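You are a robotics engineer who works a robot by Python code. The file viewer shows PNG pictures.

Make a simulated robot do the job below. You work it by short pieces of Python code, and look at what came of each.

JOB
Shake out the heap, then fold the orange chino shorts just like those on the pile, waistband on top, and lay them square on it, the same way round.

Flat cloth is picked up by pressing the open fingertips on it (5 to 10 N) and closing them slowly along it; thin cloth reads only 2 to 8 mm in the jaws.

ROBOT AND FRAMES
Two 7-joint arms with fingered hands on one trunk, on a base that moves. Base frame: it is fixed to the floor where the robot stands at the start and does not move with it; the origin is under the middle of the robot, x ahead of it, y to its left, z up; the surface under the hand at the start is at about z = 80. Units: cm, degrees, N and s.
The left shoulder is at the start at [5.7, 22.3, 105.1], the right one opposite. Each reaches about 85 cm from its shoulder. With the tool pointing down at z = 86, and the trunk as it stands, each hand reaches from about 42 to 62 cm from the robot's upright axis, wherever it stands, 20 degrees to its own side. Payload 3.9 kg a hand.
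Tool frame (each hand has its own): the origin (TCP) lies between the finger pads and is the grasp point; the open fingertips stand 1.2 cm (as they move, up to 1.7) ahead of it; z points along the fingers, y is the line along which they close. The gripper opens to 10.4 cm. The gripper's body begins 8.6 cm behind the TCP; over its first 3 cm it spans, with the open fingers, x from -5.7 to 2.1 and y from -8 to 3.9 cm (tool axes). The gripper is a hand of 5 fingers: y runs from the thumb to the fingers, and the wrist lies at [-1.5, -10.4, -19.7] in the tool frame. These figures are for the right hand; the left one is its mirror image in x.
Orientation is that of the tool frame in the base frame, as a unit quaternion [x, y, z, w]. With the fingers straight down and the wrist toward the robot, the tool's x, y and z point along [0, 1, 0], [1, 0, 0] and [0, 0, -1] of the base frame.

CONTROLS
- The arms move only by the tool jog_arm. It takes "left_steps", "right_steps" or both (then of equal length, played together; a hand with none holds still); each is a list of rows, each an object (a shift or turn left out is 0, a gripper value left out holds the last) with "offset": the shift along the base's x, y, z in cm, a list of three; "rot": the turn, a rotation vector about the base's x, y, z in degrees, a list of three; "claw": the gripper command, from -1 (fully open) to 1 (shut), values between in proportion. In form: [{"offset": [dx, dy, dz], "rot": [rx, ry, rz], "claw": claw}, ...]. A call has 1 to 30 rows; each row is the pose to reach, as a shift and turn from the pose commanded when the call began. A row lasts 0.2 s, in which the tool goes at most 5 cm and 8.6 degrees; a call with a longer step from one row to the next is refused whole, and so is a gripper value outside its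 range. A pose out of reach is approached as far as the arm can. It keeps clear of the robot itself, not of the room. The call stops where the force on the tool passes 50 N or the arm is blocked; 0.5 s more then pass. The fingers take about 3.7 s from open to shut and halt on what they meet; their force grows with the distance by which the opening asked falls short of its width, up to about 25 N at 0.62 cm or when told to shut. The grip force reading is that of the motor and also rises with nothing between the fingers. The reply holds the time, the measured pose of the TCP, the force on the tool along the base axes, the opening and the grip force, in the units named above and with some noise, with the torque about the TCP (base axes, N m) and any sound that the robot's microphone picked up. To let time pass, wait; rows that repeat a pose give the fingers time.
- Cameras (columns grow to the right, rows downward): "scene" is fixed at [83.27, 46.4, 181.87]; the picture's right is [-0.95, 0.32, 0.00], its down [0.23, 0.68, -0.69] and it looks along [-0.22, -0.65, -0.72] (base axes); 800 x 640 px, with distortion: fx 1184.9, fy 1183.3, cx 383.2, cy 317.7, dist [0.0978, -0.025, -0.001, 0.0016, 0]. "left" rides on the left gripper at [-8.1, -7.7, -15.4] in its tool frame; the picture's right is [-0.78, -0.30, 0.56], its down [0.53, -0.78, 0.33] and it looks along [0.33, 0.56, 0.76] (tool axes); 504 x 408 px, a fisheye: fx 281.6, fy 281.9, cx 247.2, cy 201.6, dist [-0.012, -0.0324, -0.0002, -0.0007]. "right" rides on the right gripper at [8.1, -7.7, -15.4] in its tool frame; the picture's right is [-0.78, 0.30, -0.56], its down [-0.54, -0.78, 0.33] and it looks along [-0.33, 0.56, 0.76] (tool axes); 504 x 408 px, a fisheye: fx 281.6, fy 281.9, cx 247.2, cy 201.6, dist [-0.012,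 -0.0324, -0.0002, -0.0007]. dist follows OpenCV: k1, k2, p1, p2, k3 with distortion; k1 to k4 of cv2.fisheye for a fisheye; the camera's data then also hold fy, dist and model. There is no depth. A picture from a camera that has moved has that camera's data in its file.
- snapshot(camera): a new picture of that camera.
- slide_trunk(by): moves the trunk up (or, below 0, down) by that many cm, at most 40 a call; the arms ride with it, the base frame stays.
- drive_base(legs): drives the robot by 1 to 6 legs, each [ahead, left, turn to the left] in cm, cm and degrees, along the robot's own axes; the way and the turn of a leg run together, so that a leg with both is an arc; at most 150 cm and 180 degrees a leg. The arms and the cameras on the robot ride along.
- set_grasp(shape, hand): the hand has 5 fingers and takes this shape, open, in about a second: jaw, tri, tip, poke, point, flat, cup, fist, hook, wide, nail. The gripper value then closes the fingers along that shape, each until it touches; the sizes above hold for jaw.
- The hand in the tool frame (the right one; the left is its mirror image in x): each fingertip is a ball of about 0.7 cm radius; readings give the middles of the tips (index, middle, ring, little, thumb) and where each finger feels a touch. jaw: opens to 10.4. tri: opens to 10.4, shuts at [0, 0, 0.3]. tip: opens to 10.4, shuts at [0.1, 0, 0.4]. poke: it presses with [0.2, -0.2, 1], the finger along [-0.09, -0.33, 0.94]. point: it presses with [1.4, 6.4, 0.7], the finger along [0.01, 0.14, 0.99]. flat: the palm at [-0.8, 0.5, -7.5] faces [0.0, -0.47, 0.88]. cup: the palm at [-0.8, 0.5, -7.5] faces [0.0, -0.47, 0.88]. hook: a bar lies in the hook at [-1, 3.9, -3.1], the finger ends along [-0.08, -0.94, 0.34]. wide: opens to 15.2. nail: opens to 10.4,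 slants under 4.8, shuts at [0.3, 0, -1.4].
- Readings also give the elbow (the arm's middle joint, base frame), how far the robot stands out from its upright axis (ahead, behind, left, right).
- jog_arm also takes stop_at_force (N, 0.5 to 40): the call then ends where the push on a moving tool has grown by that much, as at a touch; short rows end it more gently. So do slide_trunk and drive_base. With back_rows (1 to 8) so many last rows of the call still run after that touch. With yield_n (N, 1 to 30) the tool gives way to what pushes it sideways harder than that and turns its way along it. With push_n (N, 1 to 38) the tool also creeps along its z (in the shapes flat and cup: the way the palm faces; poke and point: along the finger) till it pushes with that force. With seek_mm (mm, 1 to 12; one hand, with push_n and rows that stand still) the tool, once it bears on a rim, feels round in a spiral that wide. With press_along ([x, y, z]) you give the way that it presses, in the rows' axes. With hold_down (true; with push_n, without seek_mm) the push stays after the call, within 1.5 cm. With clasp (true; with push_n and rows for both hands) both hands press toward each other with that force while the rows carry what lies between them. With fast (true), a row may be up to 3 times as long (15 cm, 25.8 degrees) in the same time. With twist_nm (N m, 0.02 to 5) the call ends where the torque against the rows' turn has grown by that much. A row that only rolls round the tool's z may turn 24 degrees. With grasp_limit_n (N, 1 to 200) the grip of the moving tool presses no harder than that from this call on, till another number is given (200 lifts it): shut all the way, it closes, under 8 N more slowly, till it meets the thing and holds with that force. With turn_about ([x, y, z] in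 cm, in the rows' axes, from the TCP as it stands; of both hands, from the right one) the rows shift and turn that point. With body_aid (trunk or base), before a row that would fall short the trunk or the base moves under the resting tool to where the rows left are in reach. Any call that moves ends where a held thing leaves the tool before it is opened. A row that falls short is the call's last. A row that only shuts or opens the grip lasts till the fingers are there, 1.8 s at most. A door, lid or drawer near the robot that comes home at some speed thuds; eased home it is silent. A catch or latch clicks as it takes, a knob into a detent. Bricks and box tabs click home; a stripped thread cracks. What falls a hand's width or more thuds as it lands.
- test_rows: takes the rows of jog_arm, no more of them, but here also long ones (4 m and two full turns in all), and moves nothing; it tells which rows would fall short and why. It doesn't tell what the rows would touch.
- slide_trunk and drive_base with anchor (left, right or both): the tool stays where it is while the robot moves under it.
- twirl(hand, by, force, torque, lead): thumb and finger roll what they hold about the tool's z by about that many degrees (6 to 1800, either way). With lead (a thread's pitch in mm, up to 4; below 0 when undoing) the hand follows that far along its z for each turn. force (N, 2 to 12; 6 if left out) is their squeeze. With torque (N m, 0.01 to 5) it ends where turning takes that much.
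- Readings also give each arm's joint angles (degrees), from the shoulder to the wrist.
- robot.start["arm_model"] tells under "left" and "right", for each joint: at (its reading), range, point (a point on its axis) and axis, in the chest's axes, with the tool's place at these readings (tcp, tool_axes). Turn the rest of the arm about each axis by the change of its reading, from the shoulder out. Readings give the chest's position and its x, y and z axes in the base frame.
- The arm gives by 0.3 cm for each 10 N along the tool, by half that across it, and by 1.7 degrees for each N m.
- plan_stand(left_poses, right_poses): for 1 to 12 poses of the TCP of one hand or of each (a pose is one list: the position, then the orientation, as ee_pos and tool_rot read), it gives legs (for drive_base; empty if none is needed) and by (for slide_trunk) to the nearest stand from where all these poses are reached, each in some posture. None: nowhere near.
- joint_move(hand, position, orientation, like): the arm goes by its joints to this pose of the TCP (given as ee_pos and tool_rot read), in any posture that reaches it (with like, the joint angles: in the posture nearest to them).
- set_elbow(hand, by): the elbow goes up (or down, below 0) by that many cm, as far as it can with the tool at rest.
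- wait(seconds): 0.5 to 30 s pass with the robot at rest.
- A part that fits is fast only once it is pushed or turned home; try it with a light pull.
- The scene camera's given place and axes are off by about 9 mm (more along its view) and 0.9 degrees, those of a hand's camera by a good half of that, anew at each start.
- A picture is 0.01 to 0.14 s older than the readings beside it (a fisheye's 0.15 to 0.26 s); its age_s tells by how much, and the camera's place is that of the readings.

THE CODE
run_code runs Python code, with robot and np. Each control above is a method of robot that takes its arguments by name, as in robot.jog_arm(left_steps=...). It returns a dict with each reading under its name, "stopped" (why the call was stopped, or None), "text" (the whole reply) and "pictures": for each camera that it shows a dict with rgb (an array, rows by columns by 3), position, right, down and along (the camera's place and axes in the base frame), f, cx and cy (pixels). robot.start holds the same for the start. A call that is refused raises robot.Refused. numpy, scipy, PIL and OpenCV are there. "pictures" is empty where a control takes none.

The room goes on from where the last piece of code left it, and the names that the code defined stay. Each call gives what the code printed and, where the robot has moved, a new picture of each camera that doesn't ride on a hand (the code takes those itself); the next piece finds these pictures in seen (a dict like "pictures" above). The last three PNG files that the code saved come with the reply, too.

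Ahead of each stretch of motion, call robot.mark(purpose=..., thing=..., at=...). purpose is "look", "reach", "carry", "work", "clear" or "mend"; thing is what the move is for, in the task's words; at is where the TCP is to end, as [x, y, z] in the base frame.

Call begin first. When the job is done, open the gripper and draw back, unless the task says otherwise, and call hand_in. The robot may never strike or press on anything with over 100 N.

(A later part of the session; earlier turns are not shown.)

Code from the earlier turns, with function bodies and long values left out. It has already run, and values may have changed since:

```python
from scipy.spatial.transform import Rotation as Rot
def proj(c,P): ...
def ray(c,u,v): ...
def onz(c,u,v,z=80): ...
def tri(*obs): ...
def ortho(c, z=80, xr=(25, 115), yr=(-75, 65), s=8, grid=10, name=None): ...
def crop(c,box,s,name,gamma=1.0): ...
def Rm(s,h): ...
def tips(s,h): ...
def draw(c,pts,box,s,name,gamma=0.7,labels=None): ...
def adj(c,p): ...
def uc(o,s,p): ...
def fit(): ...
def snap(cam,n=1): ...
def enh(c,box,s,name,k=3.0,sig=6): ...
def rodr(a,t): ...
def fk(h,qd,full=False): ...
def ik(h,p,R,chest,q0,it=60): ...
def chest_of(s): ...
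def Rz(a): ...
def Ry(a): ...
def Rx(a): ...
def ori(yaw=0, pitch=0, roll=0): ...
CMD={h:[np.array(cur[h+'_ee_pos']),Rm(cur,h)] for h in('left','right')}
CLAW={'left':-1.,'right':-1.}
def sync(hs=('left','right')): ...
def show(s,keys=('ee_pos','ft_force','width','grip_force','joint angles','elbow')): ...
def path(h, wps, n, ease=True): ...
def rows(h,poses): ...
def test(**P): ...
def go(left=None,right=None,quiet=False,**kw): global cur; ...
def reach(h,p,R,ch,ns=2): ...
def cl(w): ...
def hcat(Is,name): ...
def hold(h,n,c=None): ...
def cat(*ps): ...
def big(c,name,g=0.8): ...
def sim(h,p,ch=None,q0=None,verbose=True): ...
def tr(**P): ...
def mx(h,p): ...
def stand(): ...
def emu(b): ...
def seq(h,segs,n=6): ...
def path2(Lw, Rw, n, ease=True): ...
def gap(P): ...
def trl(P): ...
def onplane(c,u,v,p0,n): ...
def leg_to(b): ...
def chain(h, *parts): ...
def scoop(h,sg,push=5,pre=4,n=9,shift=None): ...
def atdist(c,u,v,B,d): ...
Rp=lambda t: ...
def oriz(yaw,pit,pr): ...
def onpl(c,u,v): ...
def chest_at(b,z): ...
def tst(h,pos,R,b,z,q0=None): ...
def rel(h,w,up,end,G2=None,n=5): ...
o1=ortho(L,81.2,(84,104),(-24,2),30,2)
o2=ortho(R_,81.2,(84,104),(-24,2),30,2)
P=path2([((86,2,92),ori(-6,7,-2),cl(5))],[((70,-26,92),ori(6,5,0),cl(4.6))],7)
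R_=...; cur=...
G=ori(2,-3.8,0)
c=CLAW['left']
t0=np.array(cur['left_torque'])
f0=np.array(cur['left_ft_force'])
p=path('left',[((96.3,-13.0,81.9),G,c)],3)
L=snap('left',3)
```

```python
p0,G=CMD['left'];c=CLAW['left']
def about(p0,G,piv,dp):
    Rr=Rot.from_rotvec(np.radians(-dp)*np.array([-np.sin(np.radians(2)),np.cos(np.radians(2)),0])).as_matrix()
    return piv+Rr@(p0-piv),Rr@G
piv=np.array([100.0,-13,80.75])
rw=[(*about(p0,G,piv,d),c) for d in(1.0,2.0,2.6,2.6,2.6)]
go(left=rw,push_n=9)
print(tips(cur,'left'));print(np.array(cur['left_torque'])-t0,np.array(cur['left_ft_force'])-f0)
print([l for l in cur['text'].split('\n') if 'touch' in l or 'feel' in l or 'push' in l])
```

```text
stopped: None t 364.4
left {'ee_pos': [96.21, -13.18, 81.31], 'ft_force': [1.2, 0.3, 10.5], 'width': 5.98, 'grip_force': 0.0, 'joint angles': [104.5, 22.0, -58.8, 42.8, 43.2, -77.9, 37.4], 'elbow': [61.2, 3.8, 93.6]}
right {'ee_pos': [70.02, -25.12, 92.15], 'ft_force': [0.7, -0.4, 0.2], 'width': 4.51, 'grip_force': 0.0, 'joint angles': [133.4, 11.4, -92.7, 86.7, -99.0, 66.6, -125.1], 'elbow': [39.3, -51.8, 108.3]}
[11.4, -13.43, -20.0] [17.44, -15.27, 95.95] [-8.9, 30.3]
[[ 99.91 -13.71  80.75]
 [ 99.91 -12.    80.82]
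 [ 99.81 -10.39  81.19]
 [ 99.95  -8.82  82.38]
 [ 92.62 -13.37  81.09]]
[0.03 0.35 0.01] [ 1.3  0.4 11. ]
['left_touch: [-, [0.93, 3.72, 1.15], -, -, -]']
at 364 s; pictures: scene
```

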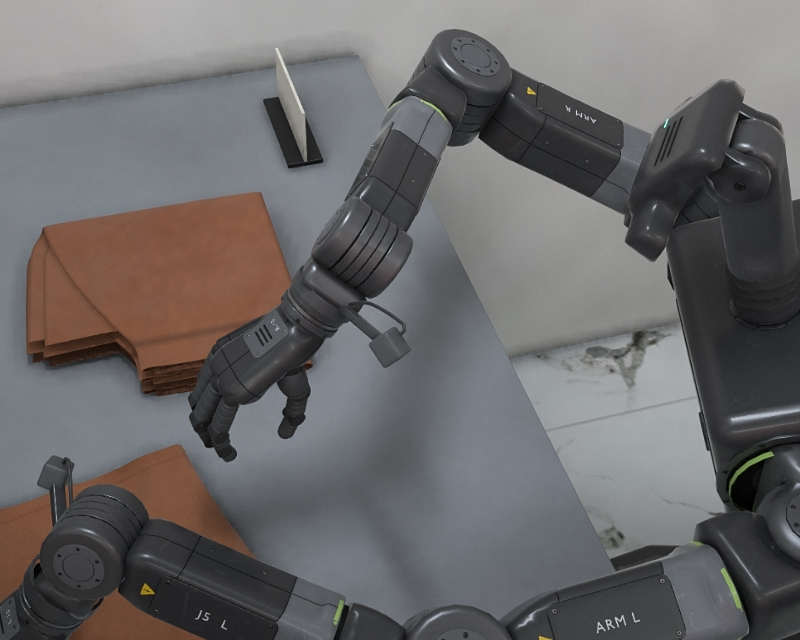

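```python
p0,G=CMD['left'];c0=CLAW['left'];w0=(1-c0)*5.2
th=p0+G@[0,-(w0/2+0.8),0.3]
ax_=np.array([-np.sin(np.radians(2)),np.cos(np.radians(2)),0])
pit0=np.degrees(np.arcsin(-G[2,1]));print('pitch down',pit0)
rw=[];n=14
for i in range(n+2):
    k=min(1,(i+1)/n);w=w0*(1-k)
    dp=min(7,np.degrees(np.arcsin(np.sin(np.radians(pit0))*(w0+1.5)/(w+1.5)))-pit0)
    Gi=Rot.from_rotvec(np.radians(dp)*ax_).as_matrix()@G
    rw.append((th-Gi@[0,-(w/2+0.8),0.3],Gi,c0+(1-c0)*k))
print(rw[-1][0],rw[-1][1][:,2]);
go(left=rw,push_n=9)
print(tips(cur,'left'));print(np.array(cur['left_torque'])-t0,np.array(cur['left_ft_force'])-f0)
print([l for l in cur['text'].split('\n') if 'touch' in l or 'feel' in l or 'push' in l])
L=snap('left',4);R_=snap('right',3)
hcat([crop(L,(170,150,350,330),5,'t.png',0.7),crop(R_,(130,30,280,180),5,'t.png',0.7)],'r.png')
```

```text
pitch down 1.2166433364149352
[ 93.23 -13.29  81.3 ] [-0.11 -0.   -0.99]
stopped: None t 368.2
left {'ee_pos': [93.41, -13.28, 81.35], 'ft_force': [3.4, 1.0, 9.5], 'width': 1.13, 'grip_force': 25.0, 'joint angles': [103.2, 24.4, -57.5, 49.9, 45.0, -84.6, 39.9], 'elbow': [61.2, 5.2, 93.0]}
right {'ee_pos': [70.05, -25.09, 92.14], 'ft_force': [0.6, -0.4, -0.1], 'width': 4.51, 'grip_force': 0.2, 'joint angles': [133.4, 11.4, -92.7, 86.7, -99.0, 66.6, -125.0], 'elbow': [39.3, -51.8, 108.3]}
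[11.4, -13.43, -20.0] [17.49, -15.25, 95.94] [-8.9, 30.3]
[[ 94.84 -13.96  80.78]
 [ 94.68 -12.14  80.83]
 [ 94.36 -10.48  81.07]
 [ 94.48  -8.97  82.4 ]
 [ 93.21 -13.39  81.5 ]]
[-0.04 -0.2   0.05] [ 3.5  1.1 10. ]
['left_touch: [[-0.97, 1.6, 1.23], -, -, -, -]']
at 368 s; pictures: scene, t.png, r.png
```

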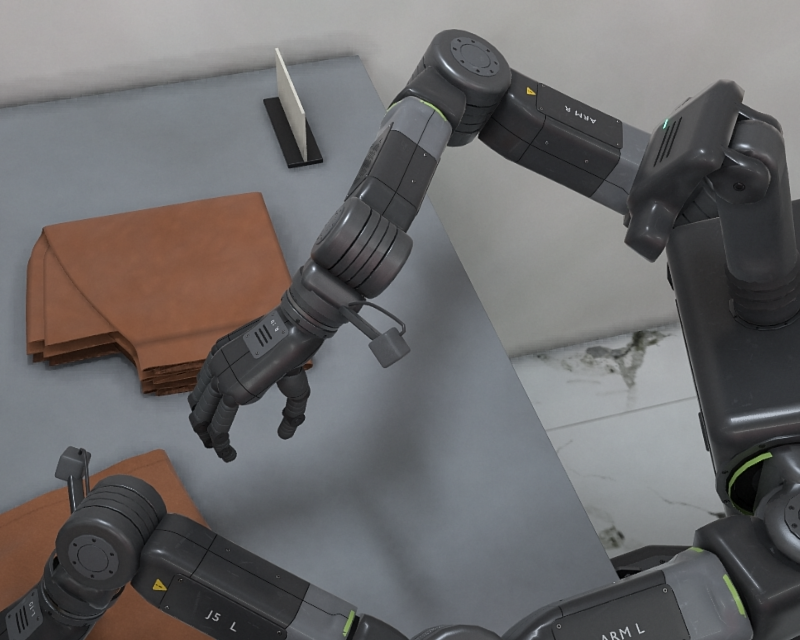

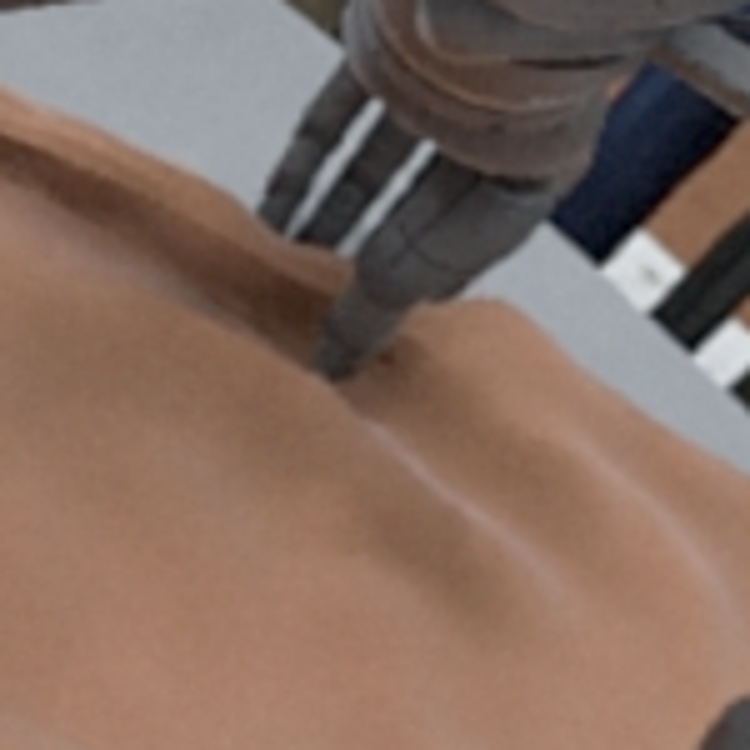

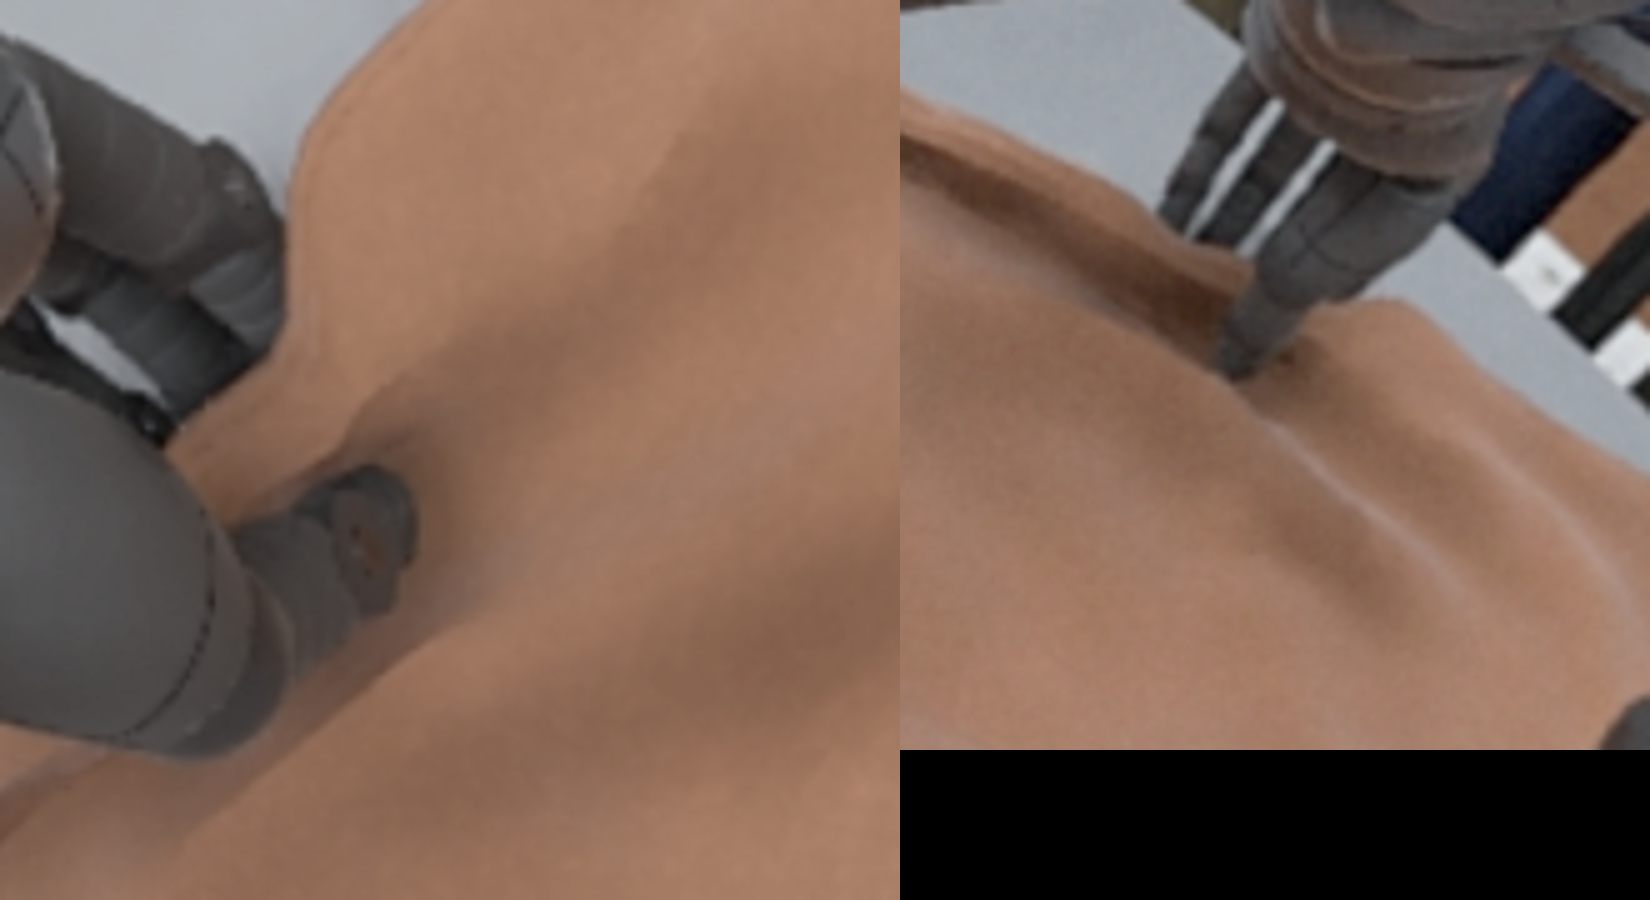

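```python
p0,G=CMD['left']
p=path('left',[((93.2,-13.3,84),G),((92.6,-13.4,87.5),ori(2,-2,0))],5)
robot.mark(purpose='work',thing='orange chino shorts, cross fold',at=[92.6,-13.4,87.5])
go(left=p)
L=snap('left',4);R_=snap('right',3)
hcat([crop(L,(100,60,450,408),3,'t.png',0.7),crop(R_,(60,0,330,240),3,'t.png',0.7)],'r.png')
```

```text
stopped: None t 369.7
left {'ee_pos': [92.42, -13.34, 86.82], 'ft_force': [-0.2, -0.3, -1.4], 'width': 0.75, 'grip_force': 25.0, 'joint angles': [107.2, 25.0, -56.5, 53.9, 44.2, -90.0, 40.0], 'elbow': [61.2, 5.5, 95.2]}
right {'ee_pos': [70.09, -25.09, 92.15], 'ft_force': [0.2, -0.4, -0.2], 'width': 4.51, 'grip_force': 0.1, 'joint angles': [133.5, 11.4, -92.6, 86.9, -99.0, 66.7, -124.9], 'elbow': [39.2, -51.9, 108.4]}
[11.4, -13.43, -20.0] [17.6, -15.27, 95.92] [-8.9, 30.3]
at 370 s; pictures: scene, t.png, r.png
```

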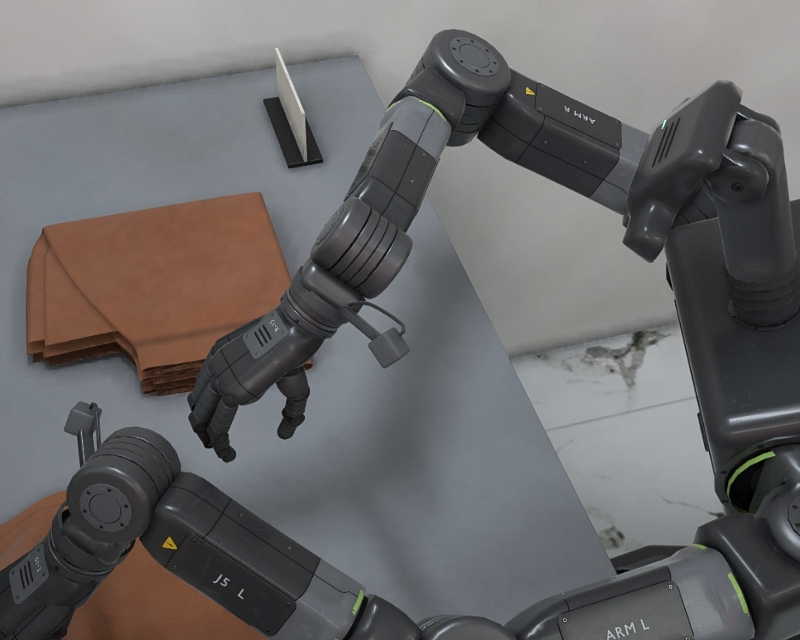

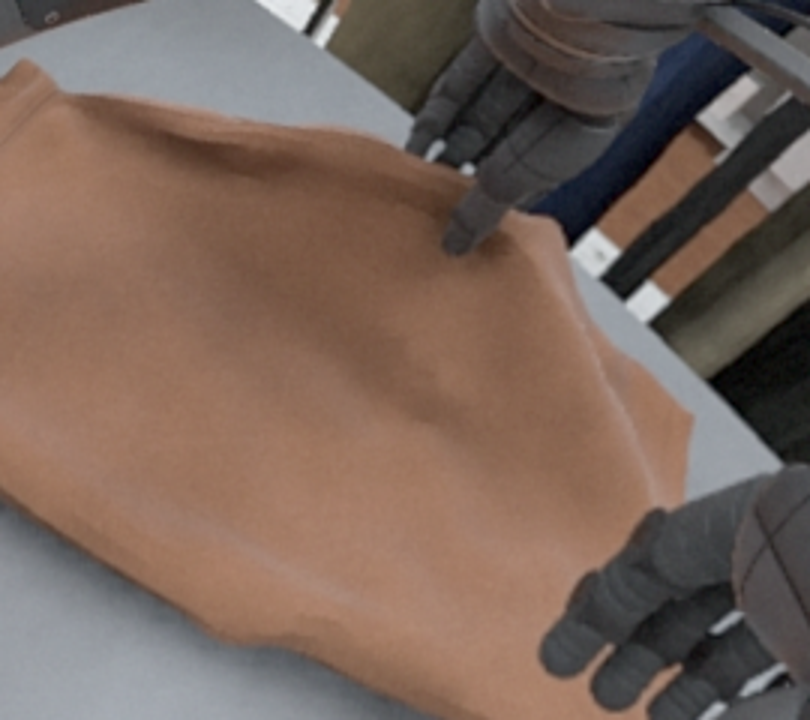

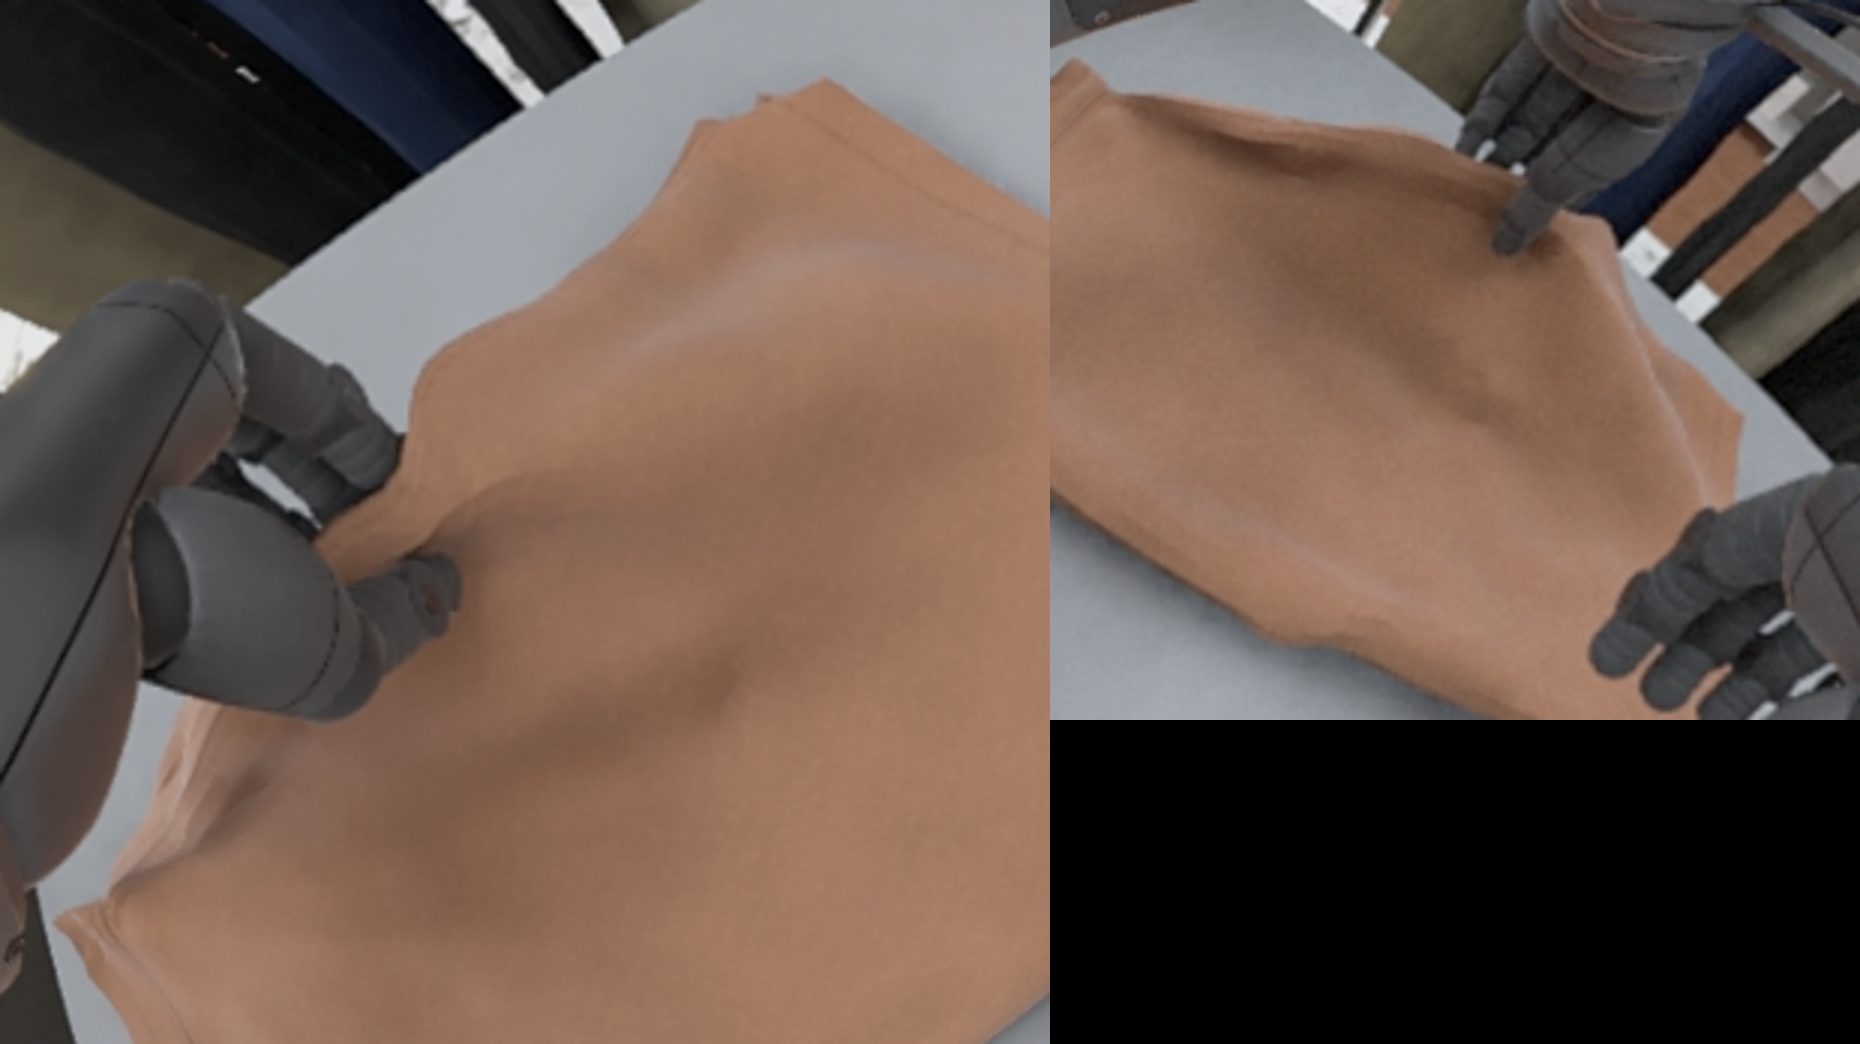

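```python
L=snap('left',8);R_=snap('right',6);S=snap('scene',3)
hcat([ortho(L,81.0,(66,108),(-40,20),13,5),ortho(R_,81.0,(66,108),(-40,20),13,5)],'o.png')
hcat([crop(L,(290,70,400,170),7,'t.png',0.8),crop(L,(110,270,200,400),7,'t.png',0.7)],'l.png')
crop(S,(0,470,160,640),6,'s.png',0.6)
```

```text
at 370 s; pictures: t.png, l.png, s.png
```

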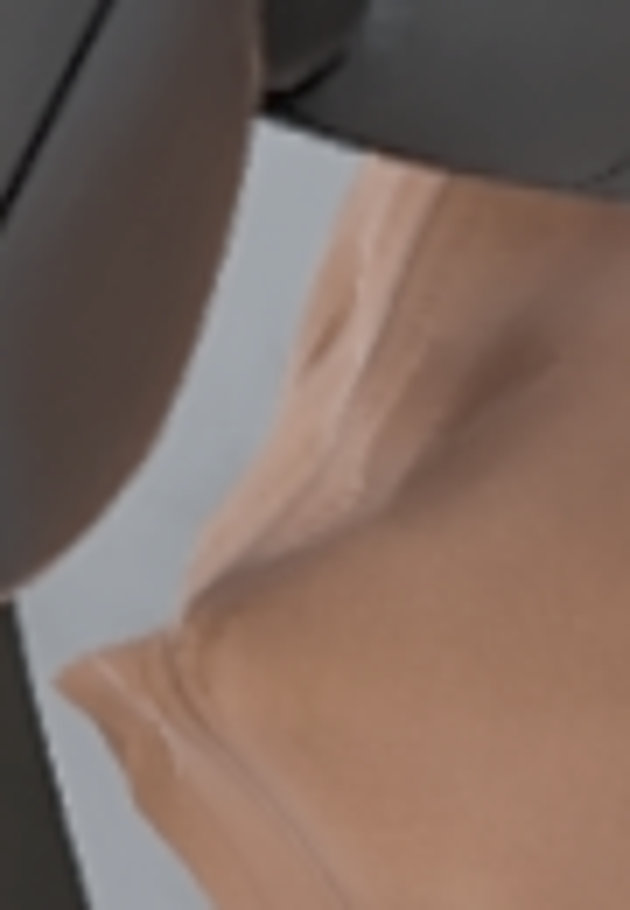

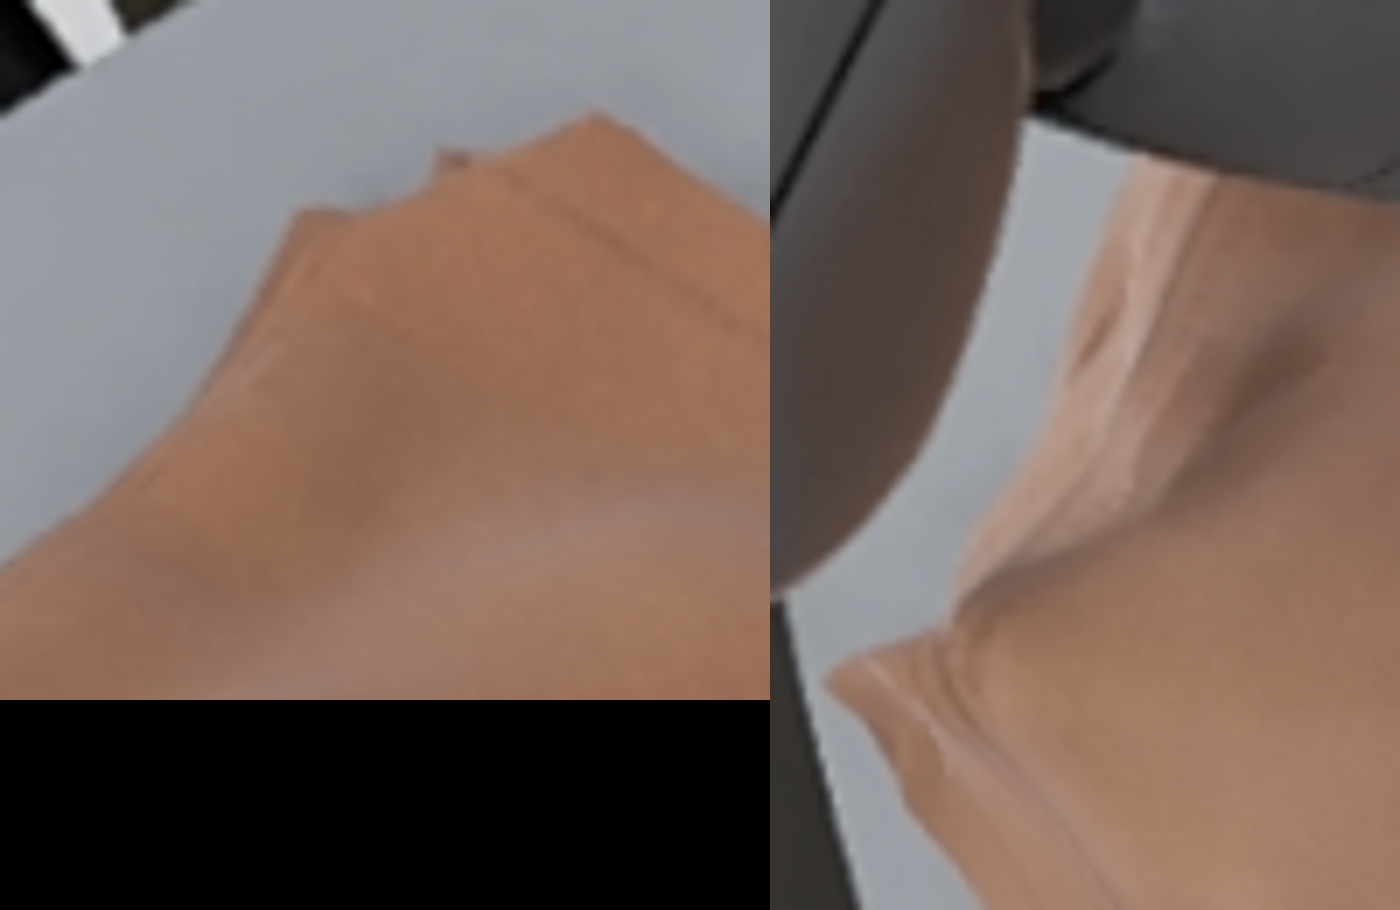

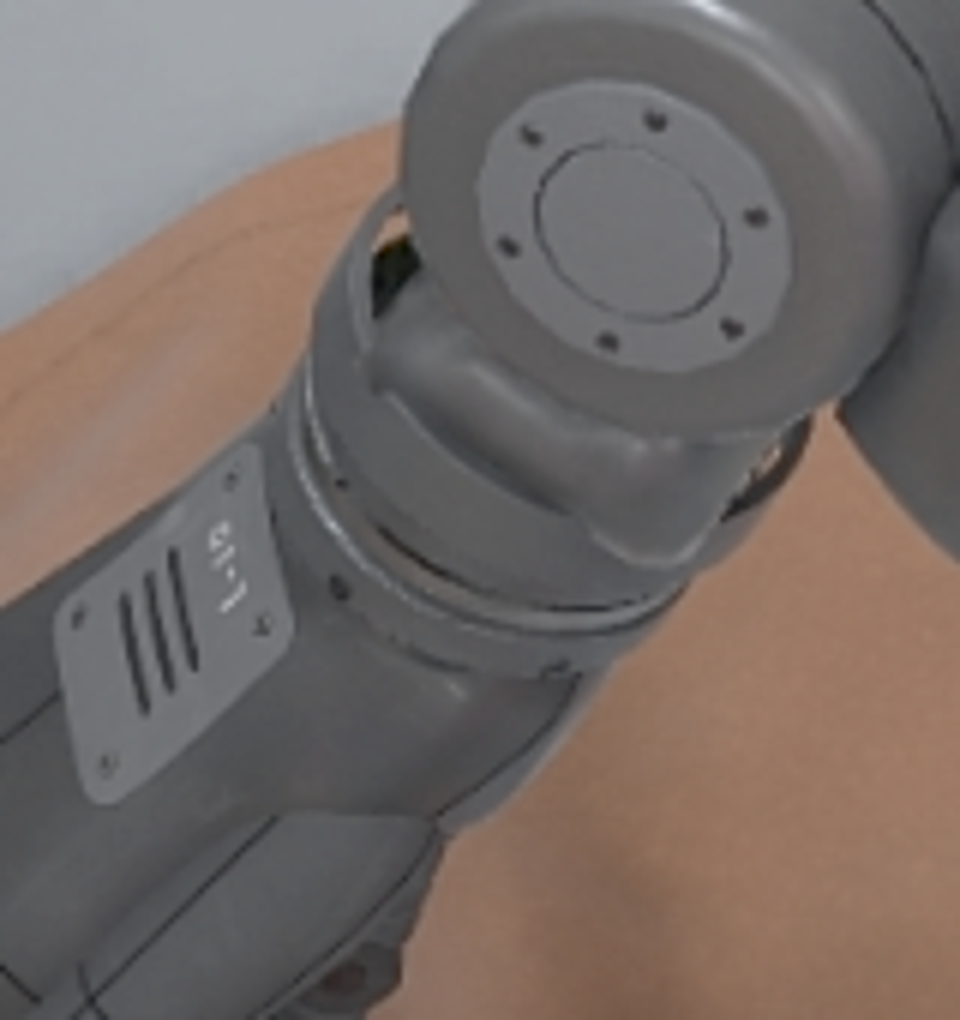

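View /tmp/o.png

```text
The path /tmp/o.png does not exist. Please provide a valid path.
```

```python
hcat([ortho(L,81.0,(66,108),(-40,20),13,5),ortho(R_,81.0,(66,108),(-40,20),13,5)],'o.png')
print([onz(L,290+u/7,70+v/7,80.8).round(1) for u,v in[(298,212),(440,150),(595,112),(190,410)]])
```

```text
[array([103.9, -25.1,  80.8]), array([103.4, -27.4,  80.8]), array([102.5, -29.6,  80.8]), array([102.1, -22.1,  80.8])]
at 370 s; pictures: o.png
```

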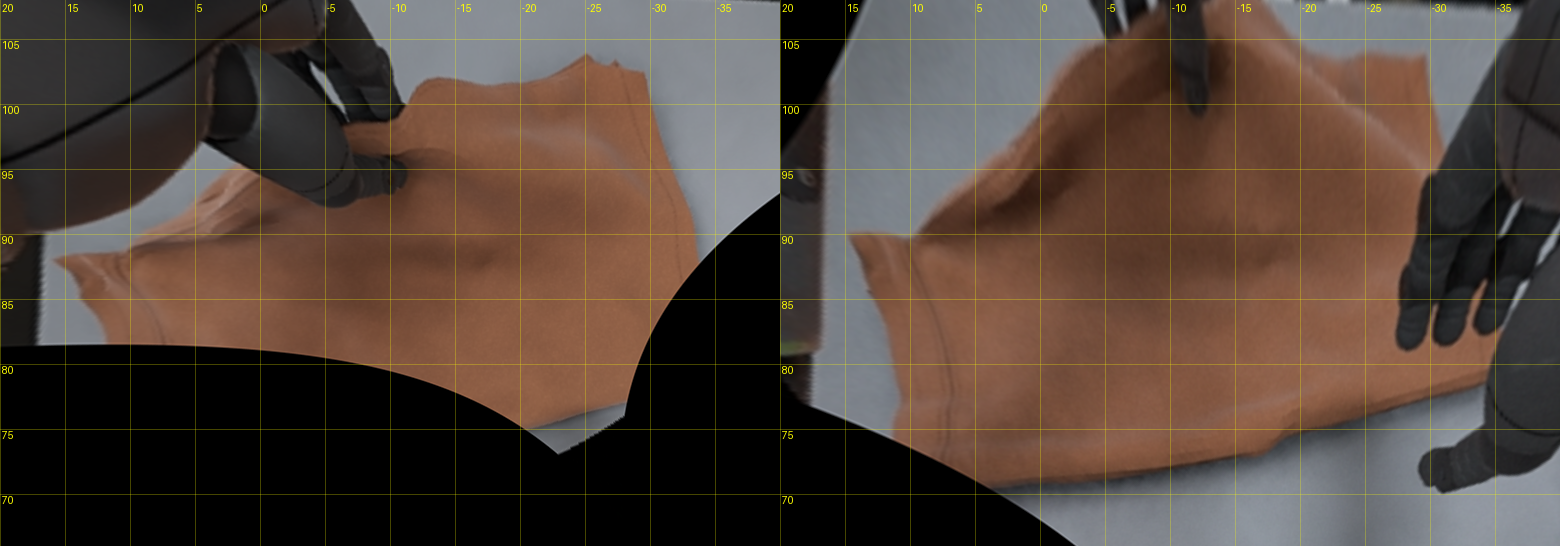

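```python
c=cl(4.4);G=ori(21,2,0)
p=path('right',[((73.3,-17,87),ori(17,3,0),c),((73.9,-15.4,84.2),G,c)],7)
print(mx('right',p));sim('right',p)
if tr(right=p):
    robot.mark(purpose='reach',thing='orange chino shorts, centre fold at the crotch',at=[73.9,-15.4,81.5])
    go(right=p);print(tips(cur,'right'))
    R_=snap('right',4);S=snap('scene',2)
    hcat([crop(R_,(100,120,400,408),3,'t.png',0.7),ortho(R_,81.0,(66,84),(-26,-4),36,2)],'r.png')
```

```text
(np.float64(2.50348245144716), np.float64(2.6658630951056903))
   right [ 123.   -4.  -94.   70.  -98.   58. -141.] err 0.0 elbow [ 45. -44. 103.] wrist [ 64. -21. 104.]
   every row is in reach
stopped: None t 372.6
left {'ee_pos': [92.43, -13.37, 86.77], 'ft_force': [-0.2, -0.2, -1.3], 'width': 0.74, 'grip_force': 24.8, 'joint angles': [107.2, 24.9, -56.5, 53.9, 44.2, -89.9, 40.0], 'elbow': [61.2, 5.5, 95.2]}
right {'ee_pos': [73.94, -15.67, 84.17], 'ft_force': [0.4, -0.2, -0.1], 'width': 4.48, 'grip_force': 0.1, 'joint angles': [123.3, -4.0, -93.6, 70.2, -98.5, 58.5, -140.4], 'elbow': [44.1, -44.3, 102.9]}
[11.4, -13.43, -20.0] [17.63, -15.23, 95.92] [-8.9, 30.3]
[[ 76.61 -14.08  83.86]
 [ 77.08 -15.65  83.85]
 [ 77.75 -17.23  84.26]
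 [ 78.39 -18.59  85.46]
 [ 71.08 -16.8   83.77]]
at 373 s; pictures: scene, t.png, r.png
```

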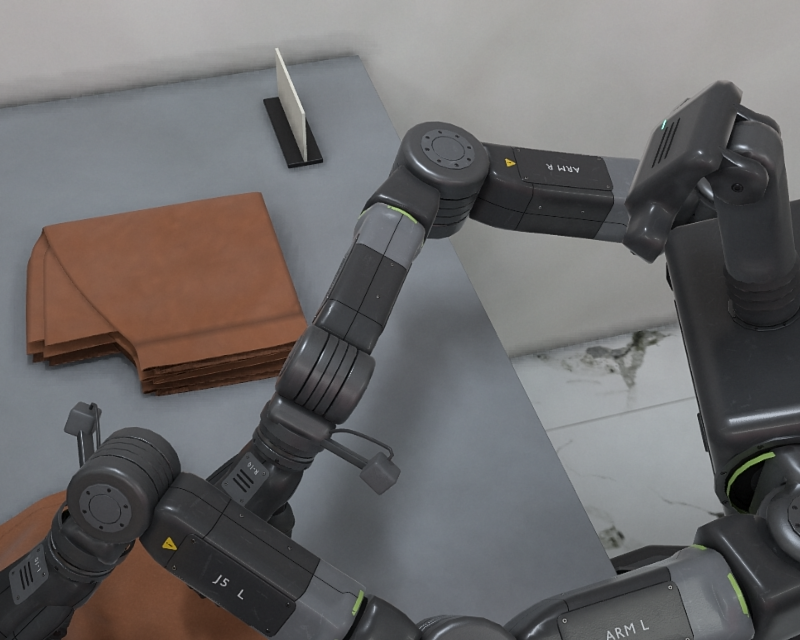

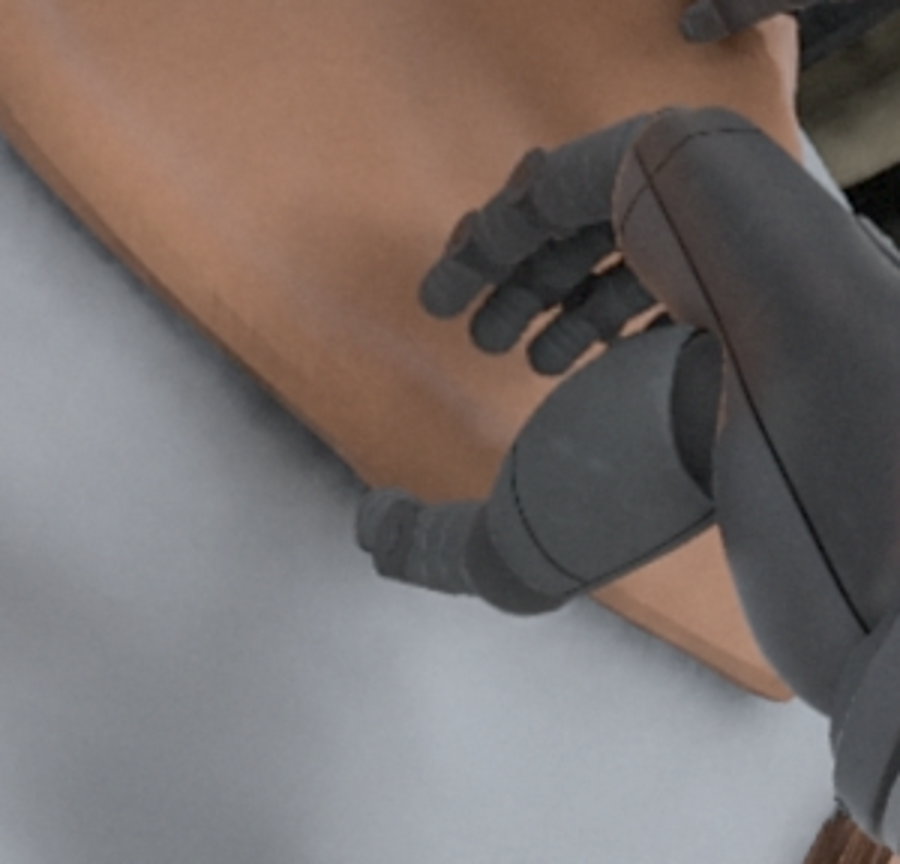

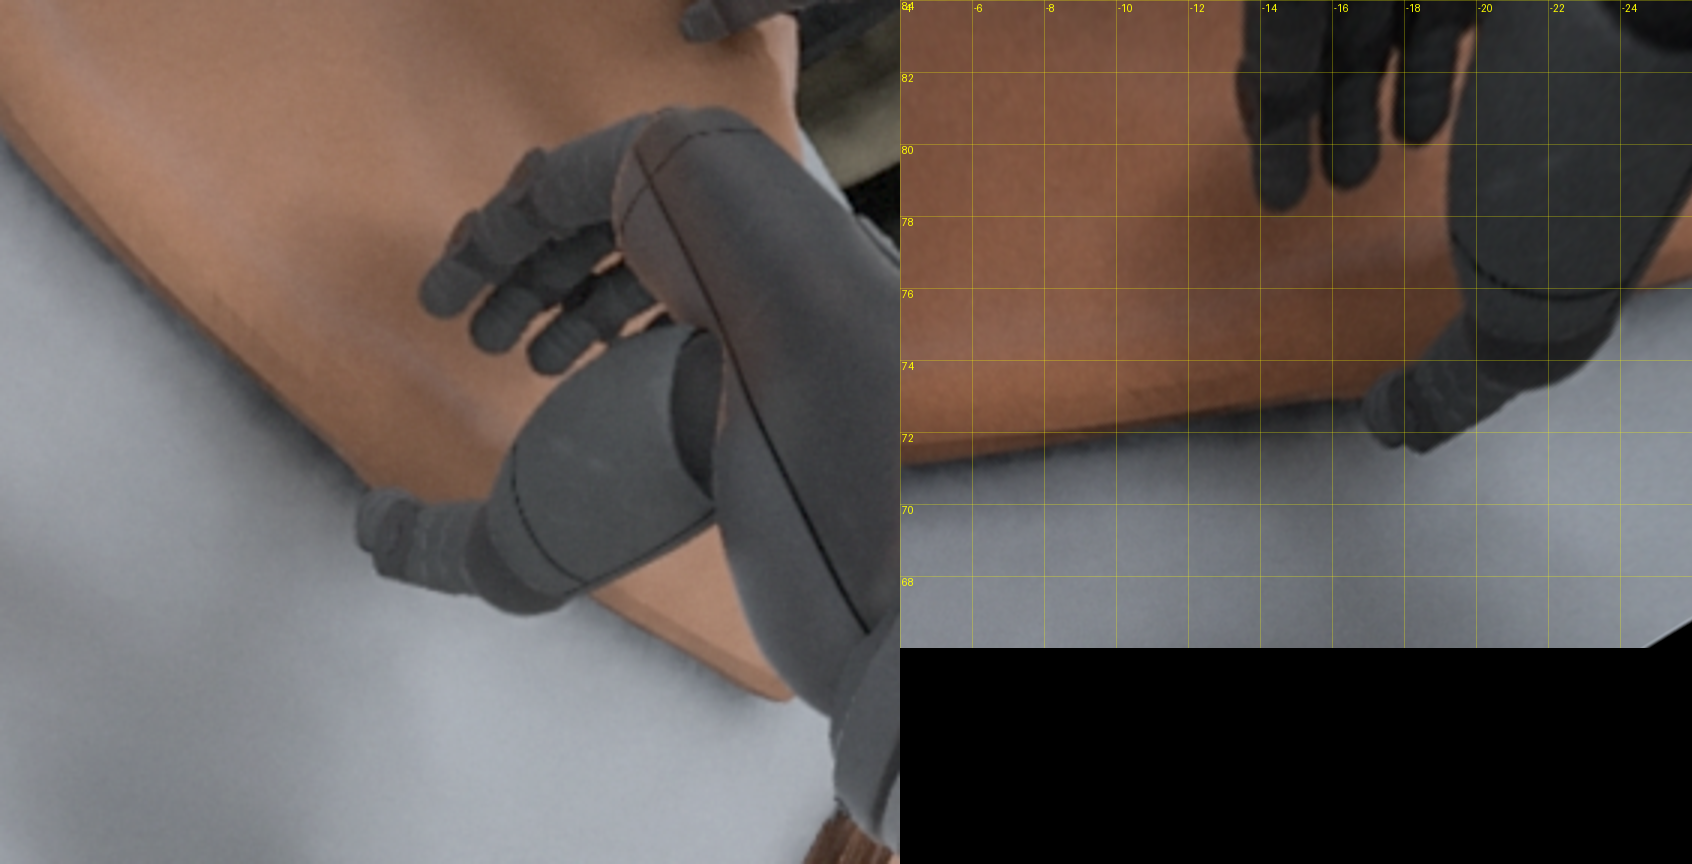

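```python
G=ori(21,3.2,0);c0=CLAW['right'];w0=(1-c0)*5.2
tr0=np.array(cur['right_torque']);fr0=np.array(cur['right_ft_force'])
go(right=path('right',[((74.0,-15.1,81.8),G,c0)],3),quiet=True)
p0=CMD['right'][0].copy();fi=p0+G@[0,w0/2+0.7,0.4]
ax_=np.array([-np.sin(np.radians(21)),np.cos(np.radians(21)),0])
rw=[(p0,G,c0)]*4;n=11
for i in range(n+2):
    k=min(1,(i+1)/n);w=w0*(1-k);dp=4*k*k
    Gi=Rot.from_rotvec(np.radians(-dp)*ax_).as_matrix()@G
    rw.append((fi-Gi@[0,w/2+0.7,0.4],Gi,c0+(1-c0)*k))
go(right=rw,push_n=8)
print(tips(cur,'right'));print(np.array(cur['right_torque'])-tr0,np.array(cur['right_ft_force'])-fr0)
R_=snap('right',4);L=snap('left',3)
hcat([crop(R_,(100,120,400,408),3,'t.png',0.7),crop(L,(100,60,504,408),2,'t.png',0.7)],'r.png')
```

```text
stopped: None t 377.7
left {'ee_pos': [92.36, -13.4, 86.79], 'ft_force': [-0.4, -0.1, -1.0], 'width': 0.74, 'grip_force': 24.8, 'joint angles': [107.2, 24.9, -56.5, 53.8, 44.2, -89.9, 40.0], 'elbow': [61.2, 5.5, 95.1]}
right {'ee_pos': [76.02, -14.51, 81.37], 'ft_force': [-0.4, -1.2, 8.2], 'width': 0.77, 'grip_force': 24.5, 'joint angles': [117.7, -5.1, -93.3, 69.5, -108.6, 53.4, -137.1], 'elbow': [44.9, -43.9, 99.8]}
[11.4, -13.43, -20.0] [17.53, -15.24, 95.91] [-8.9, 30.3]
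[[ 76.97 -13.51  81.15]
 [ 77.49 -15.01  81.12]
 [ 77.5  -16.92  81.48]
 [ 78.12 -18.14  82.7 ]
 [ 75.53 -14.46  81.29]]
[-0.04 -0.01 -0.01] [-0.8 -1.   8.3]
at 378 s; pictures: scene, t.png, r.png
```

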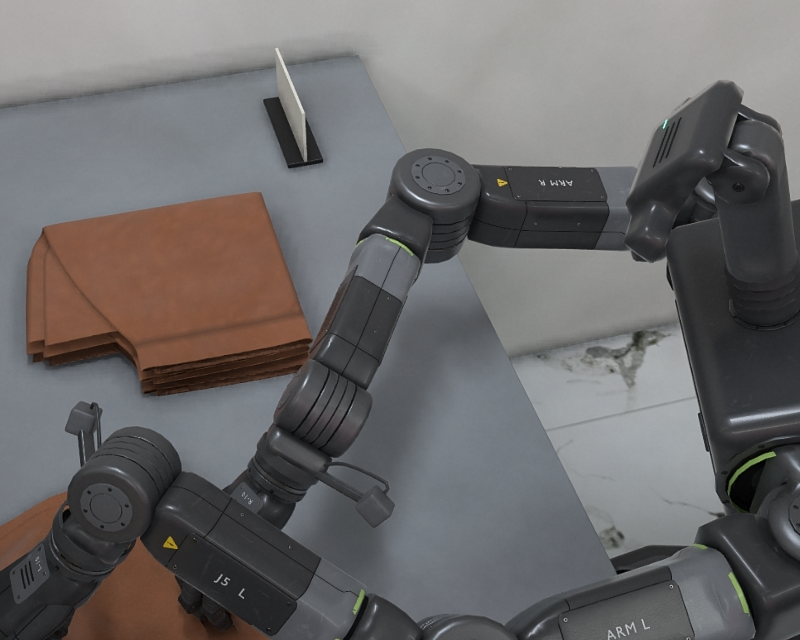

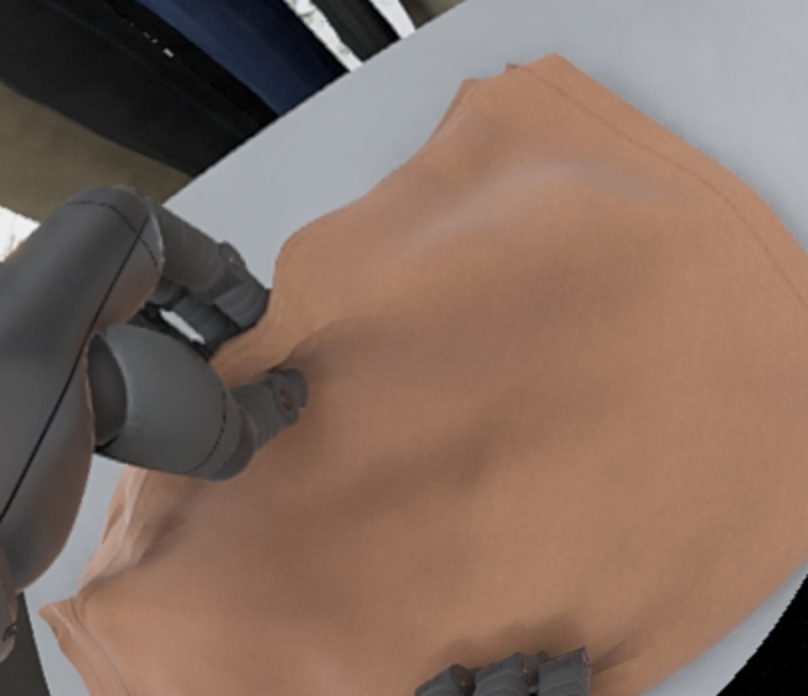

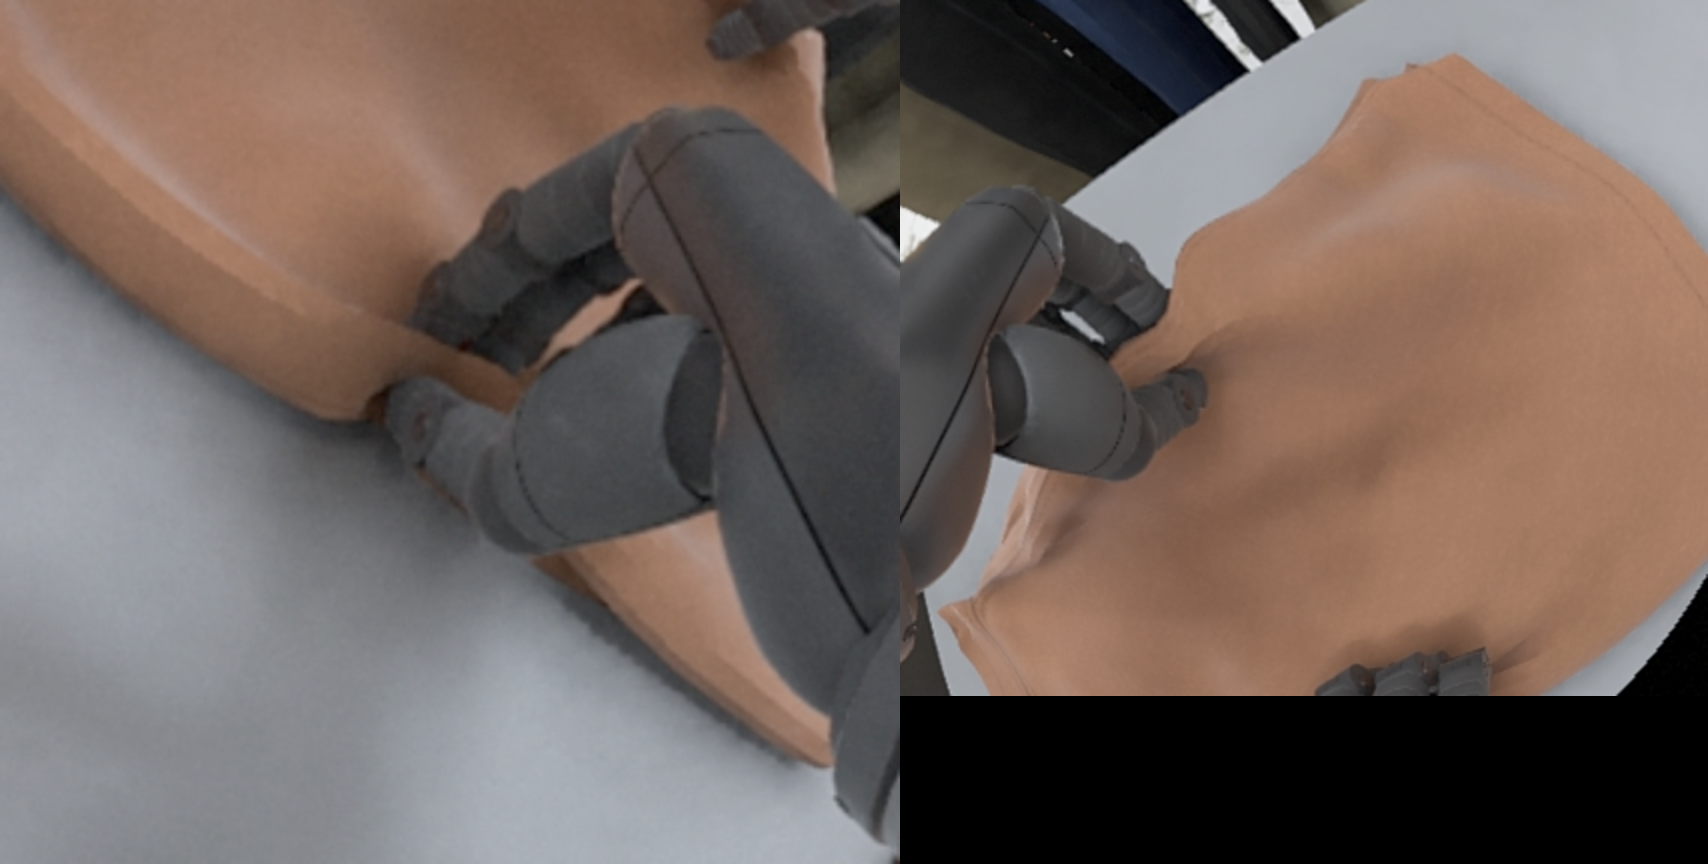

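```python
P=path2([((92.2,-13.4,88),ori(2,0,0)),((90.5,-13.5,95),ori(2,6,0))],[((75.3,-14.7,86.5),ori(21,7,0)),((73.1,-15.1,95),ori(20,8,0))],9)
print(gap(P).round(1))
if trl(P):
    robot.mark(purpose='work',thing='orange chino shorts, cross fold',at=[73.1,-15.1,95])
    go(**P)
    R_=snap('right',3);L=snap('left',3)
    hcat([crop(L,(0,0,504,408),2,'t.png',0.7).resize((900,728)),crop(R_,(0,0,504,408),2,'t.png',0.7).resize((900,728))],'r.png')
```

```text
[17.1 17.  17.  17.1 17.2 17.3 17.4 17.4 17.5]
   every row is in reach
stopped: None t 380.1
left {'ee_pos': [90.46, -13.49, 94.97], 'ft_force': [-0.4, -0.2, -1.5], 'width': 0.74, 'grip_force': 24.7, 'joint angles': [112.1, 27.8, -56.7, 65.1, 41.8, -94.5, 44.2], 'elbow': [60.9, 7.2, 97.8]}
right {'ee_pos': [73.1, -15.04, 94.58], 'ft_force': [0.7, -0.4, -1.0], 'width': 0.42, 'grip_force': 25.0, 'joint angles': [129.7, -2.9, -84.7, 70.6, -98.7, 64.4, -140.2], 'elbow': [42.8, -44.5, 106.8]}
[11.4, -13.43, -20.0] [17.59, -15.2, 95.98] [-8.9, 30.3]
at 381 s; pictures: scene, t.png, r.png
```

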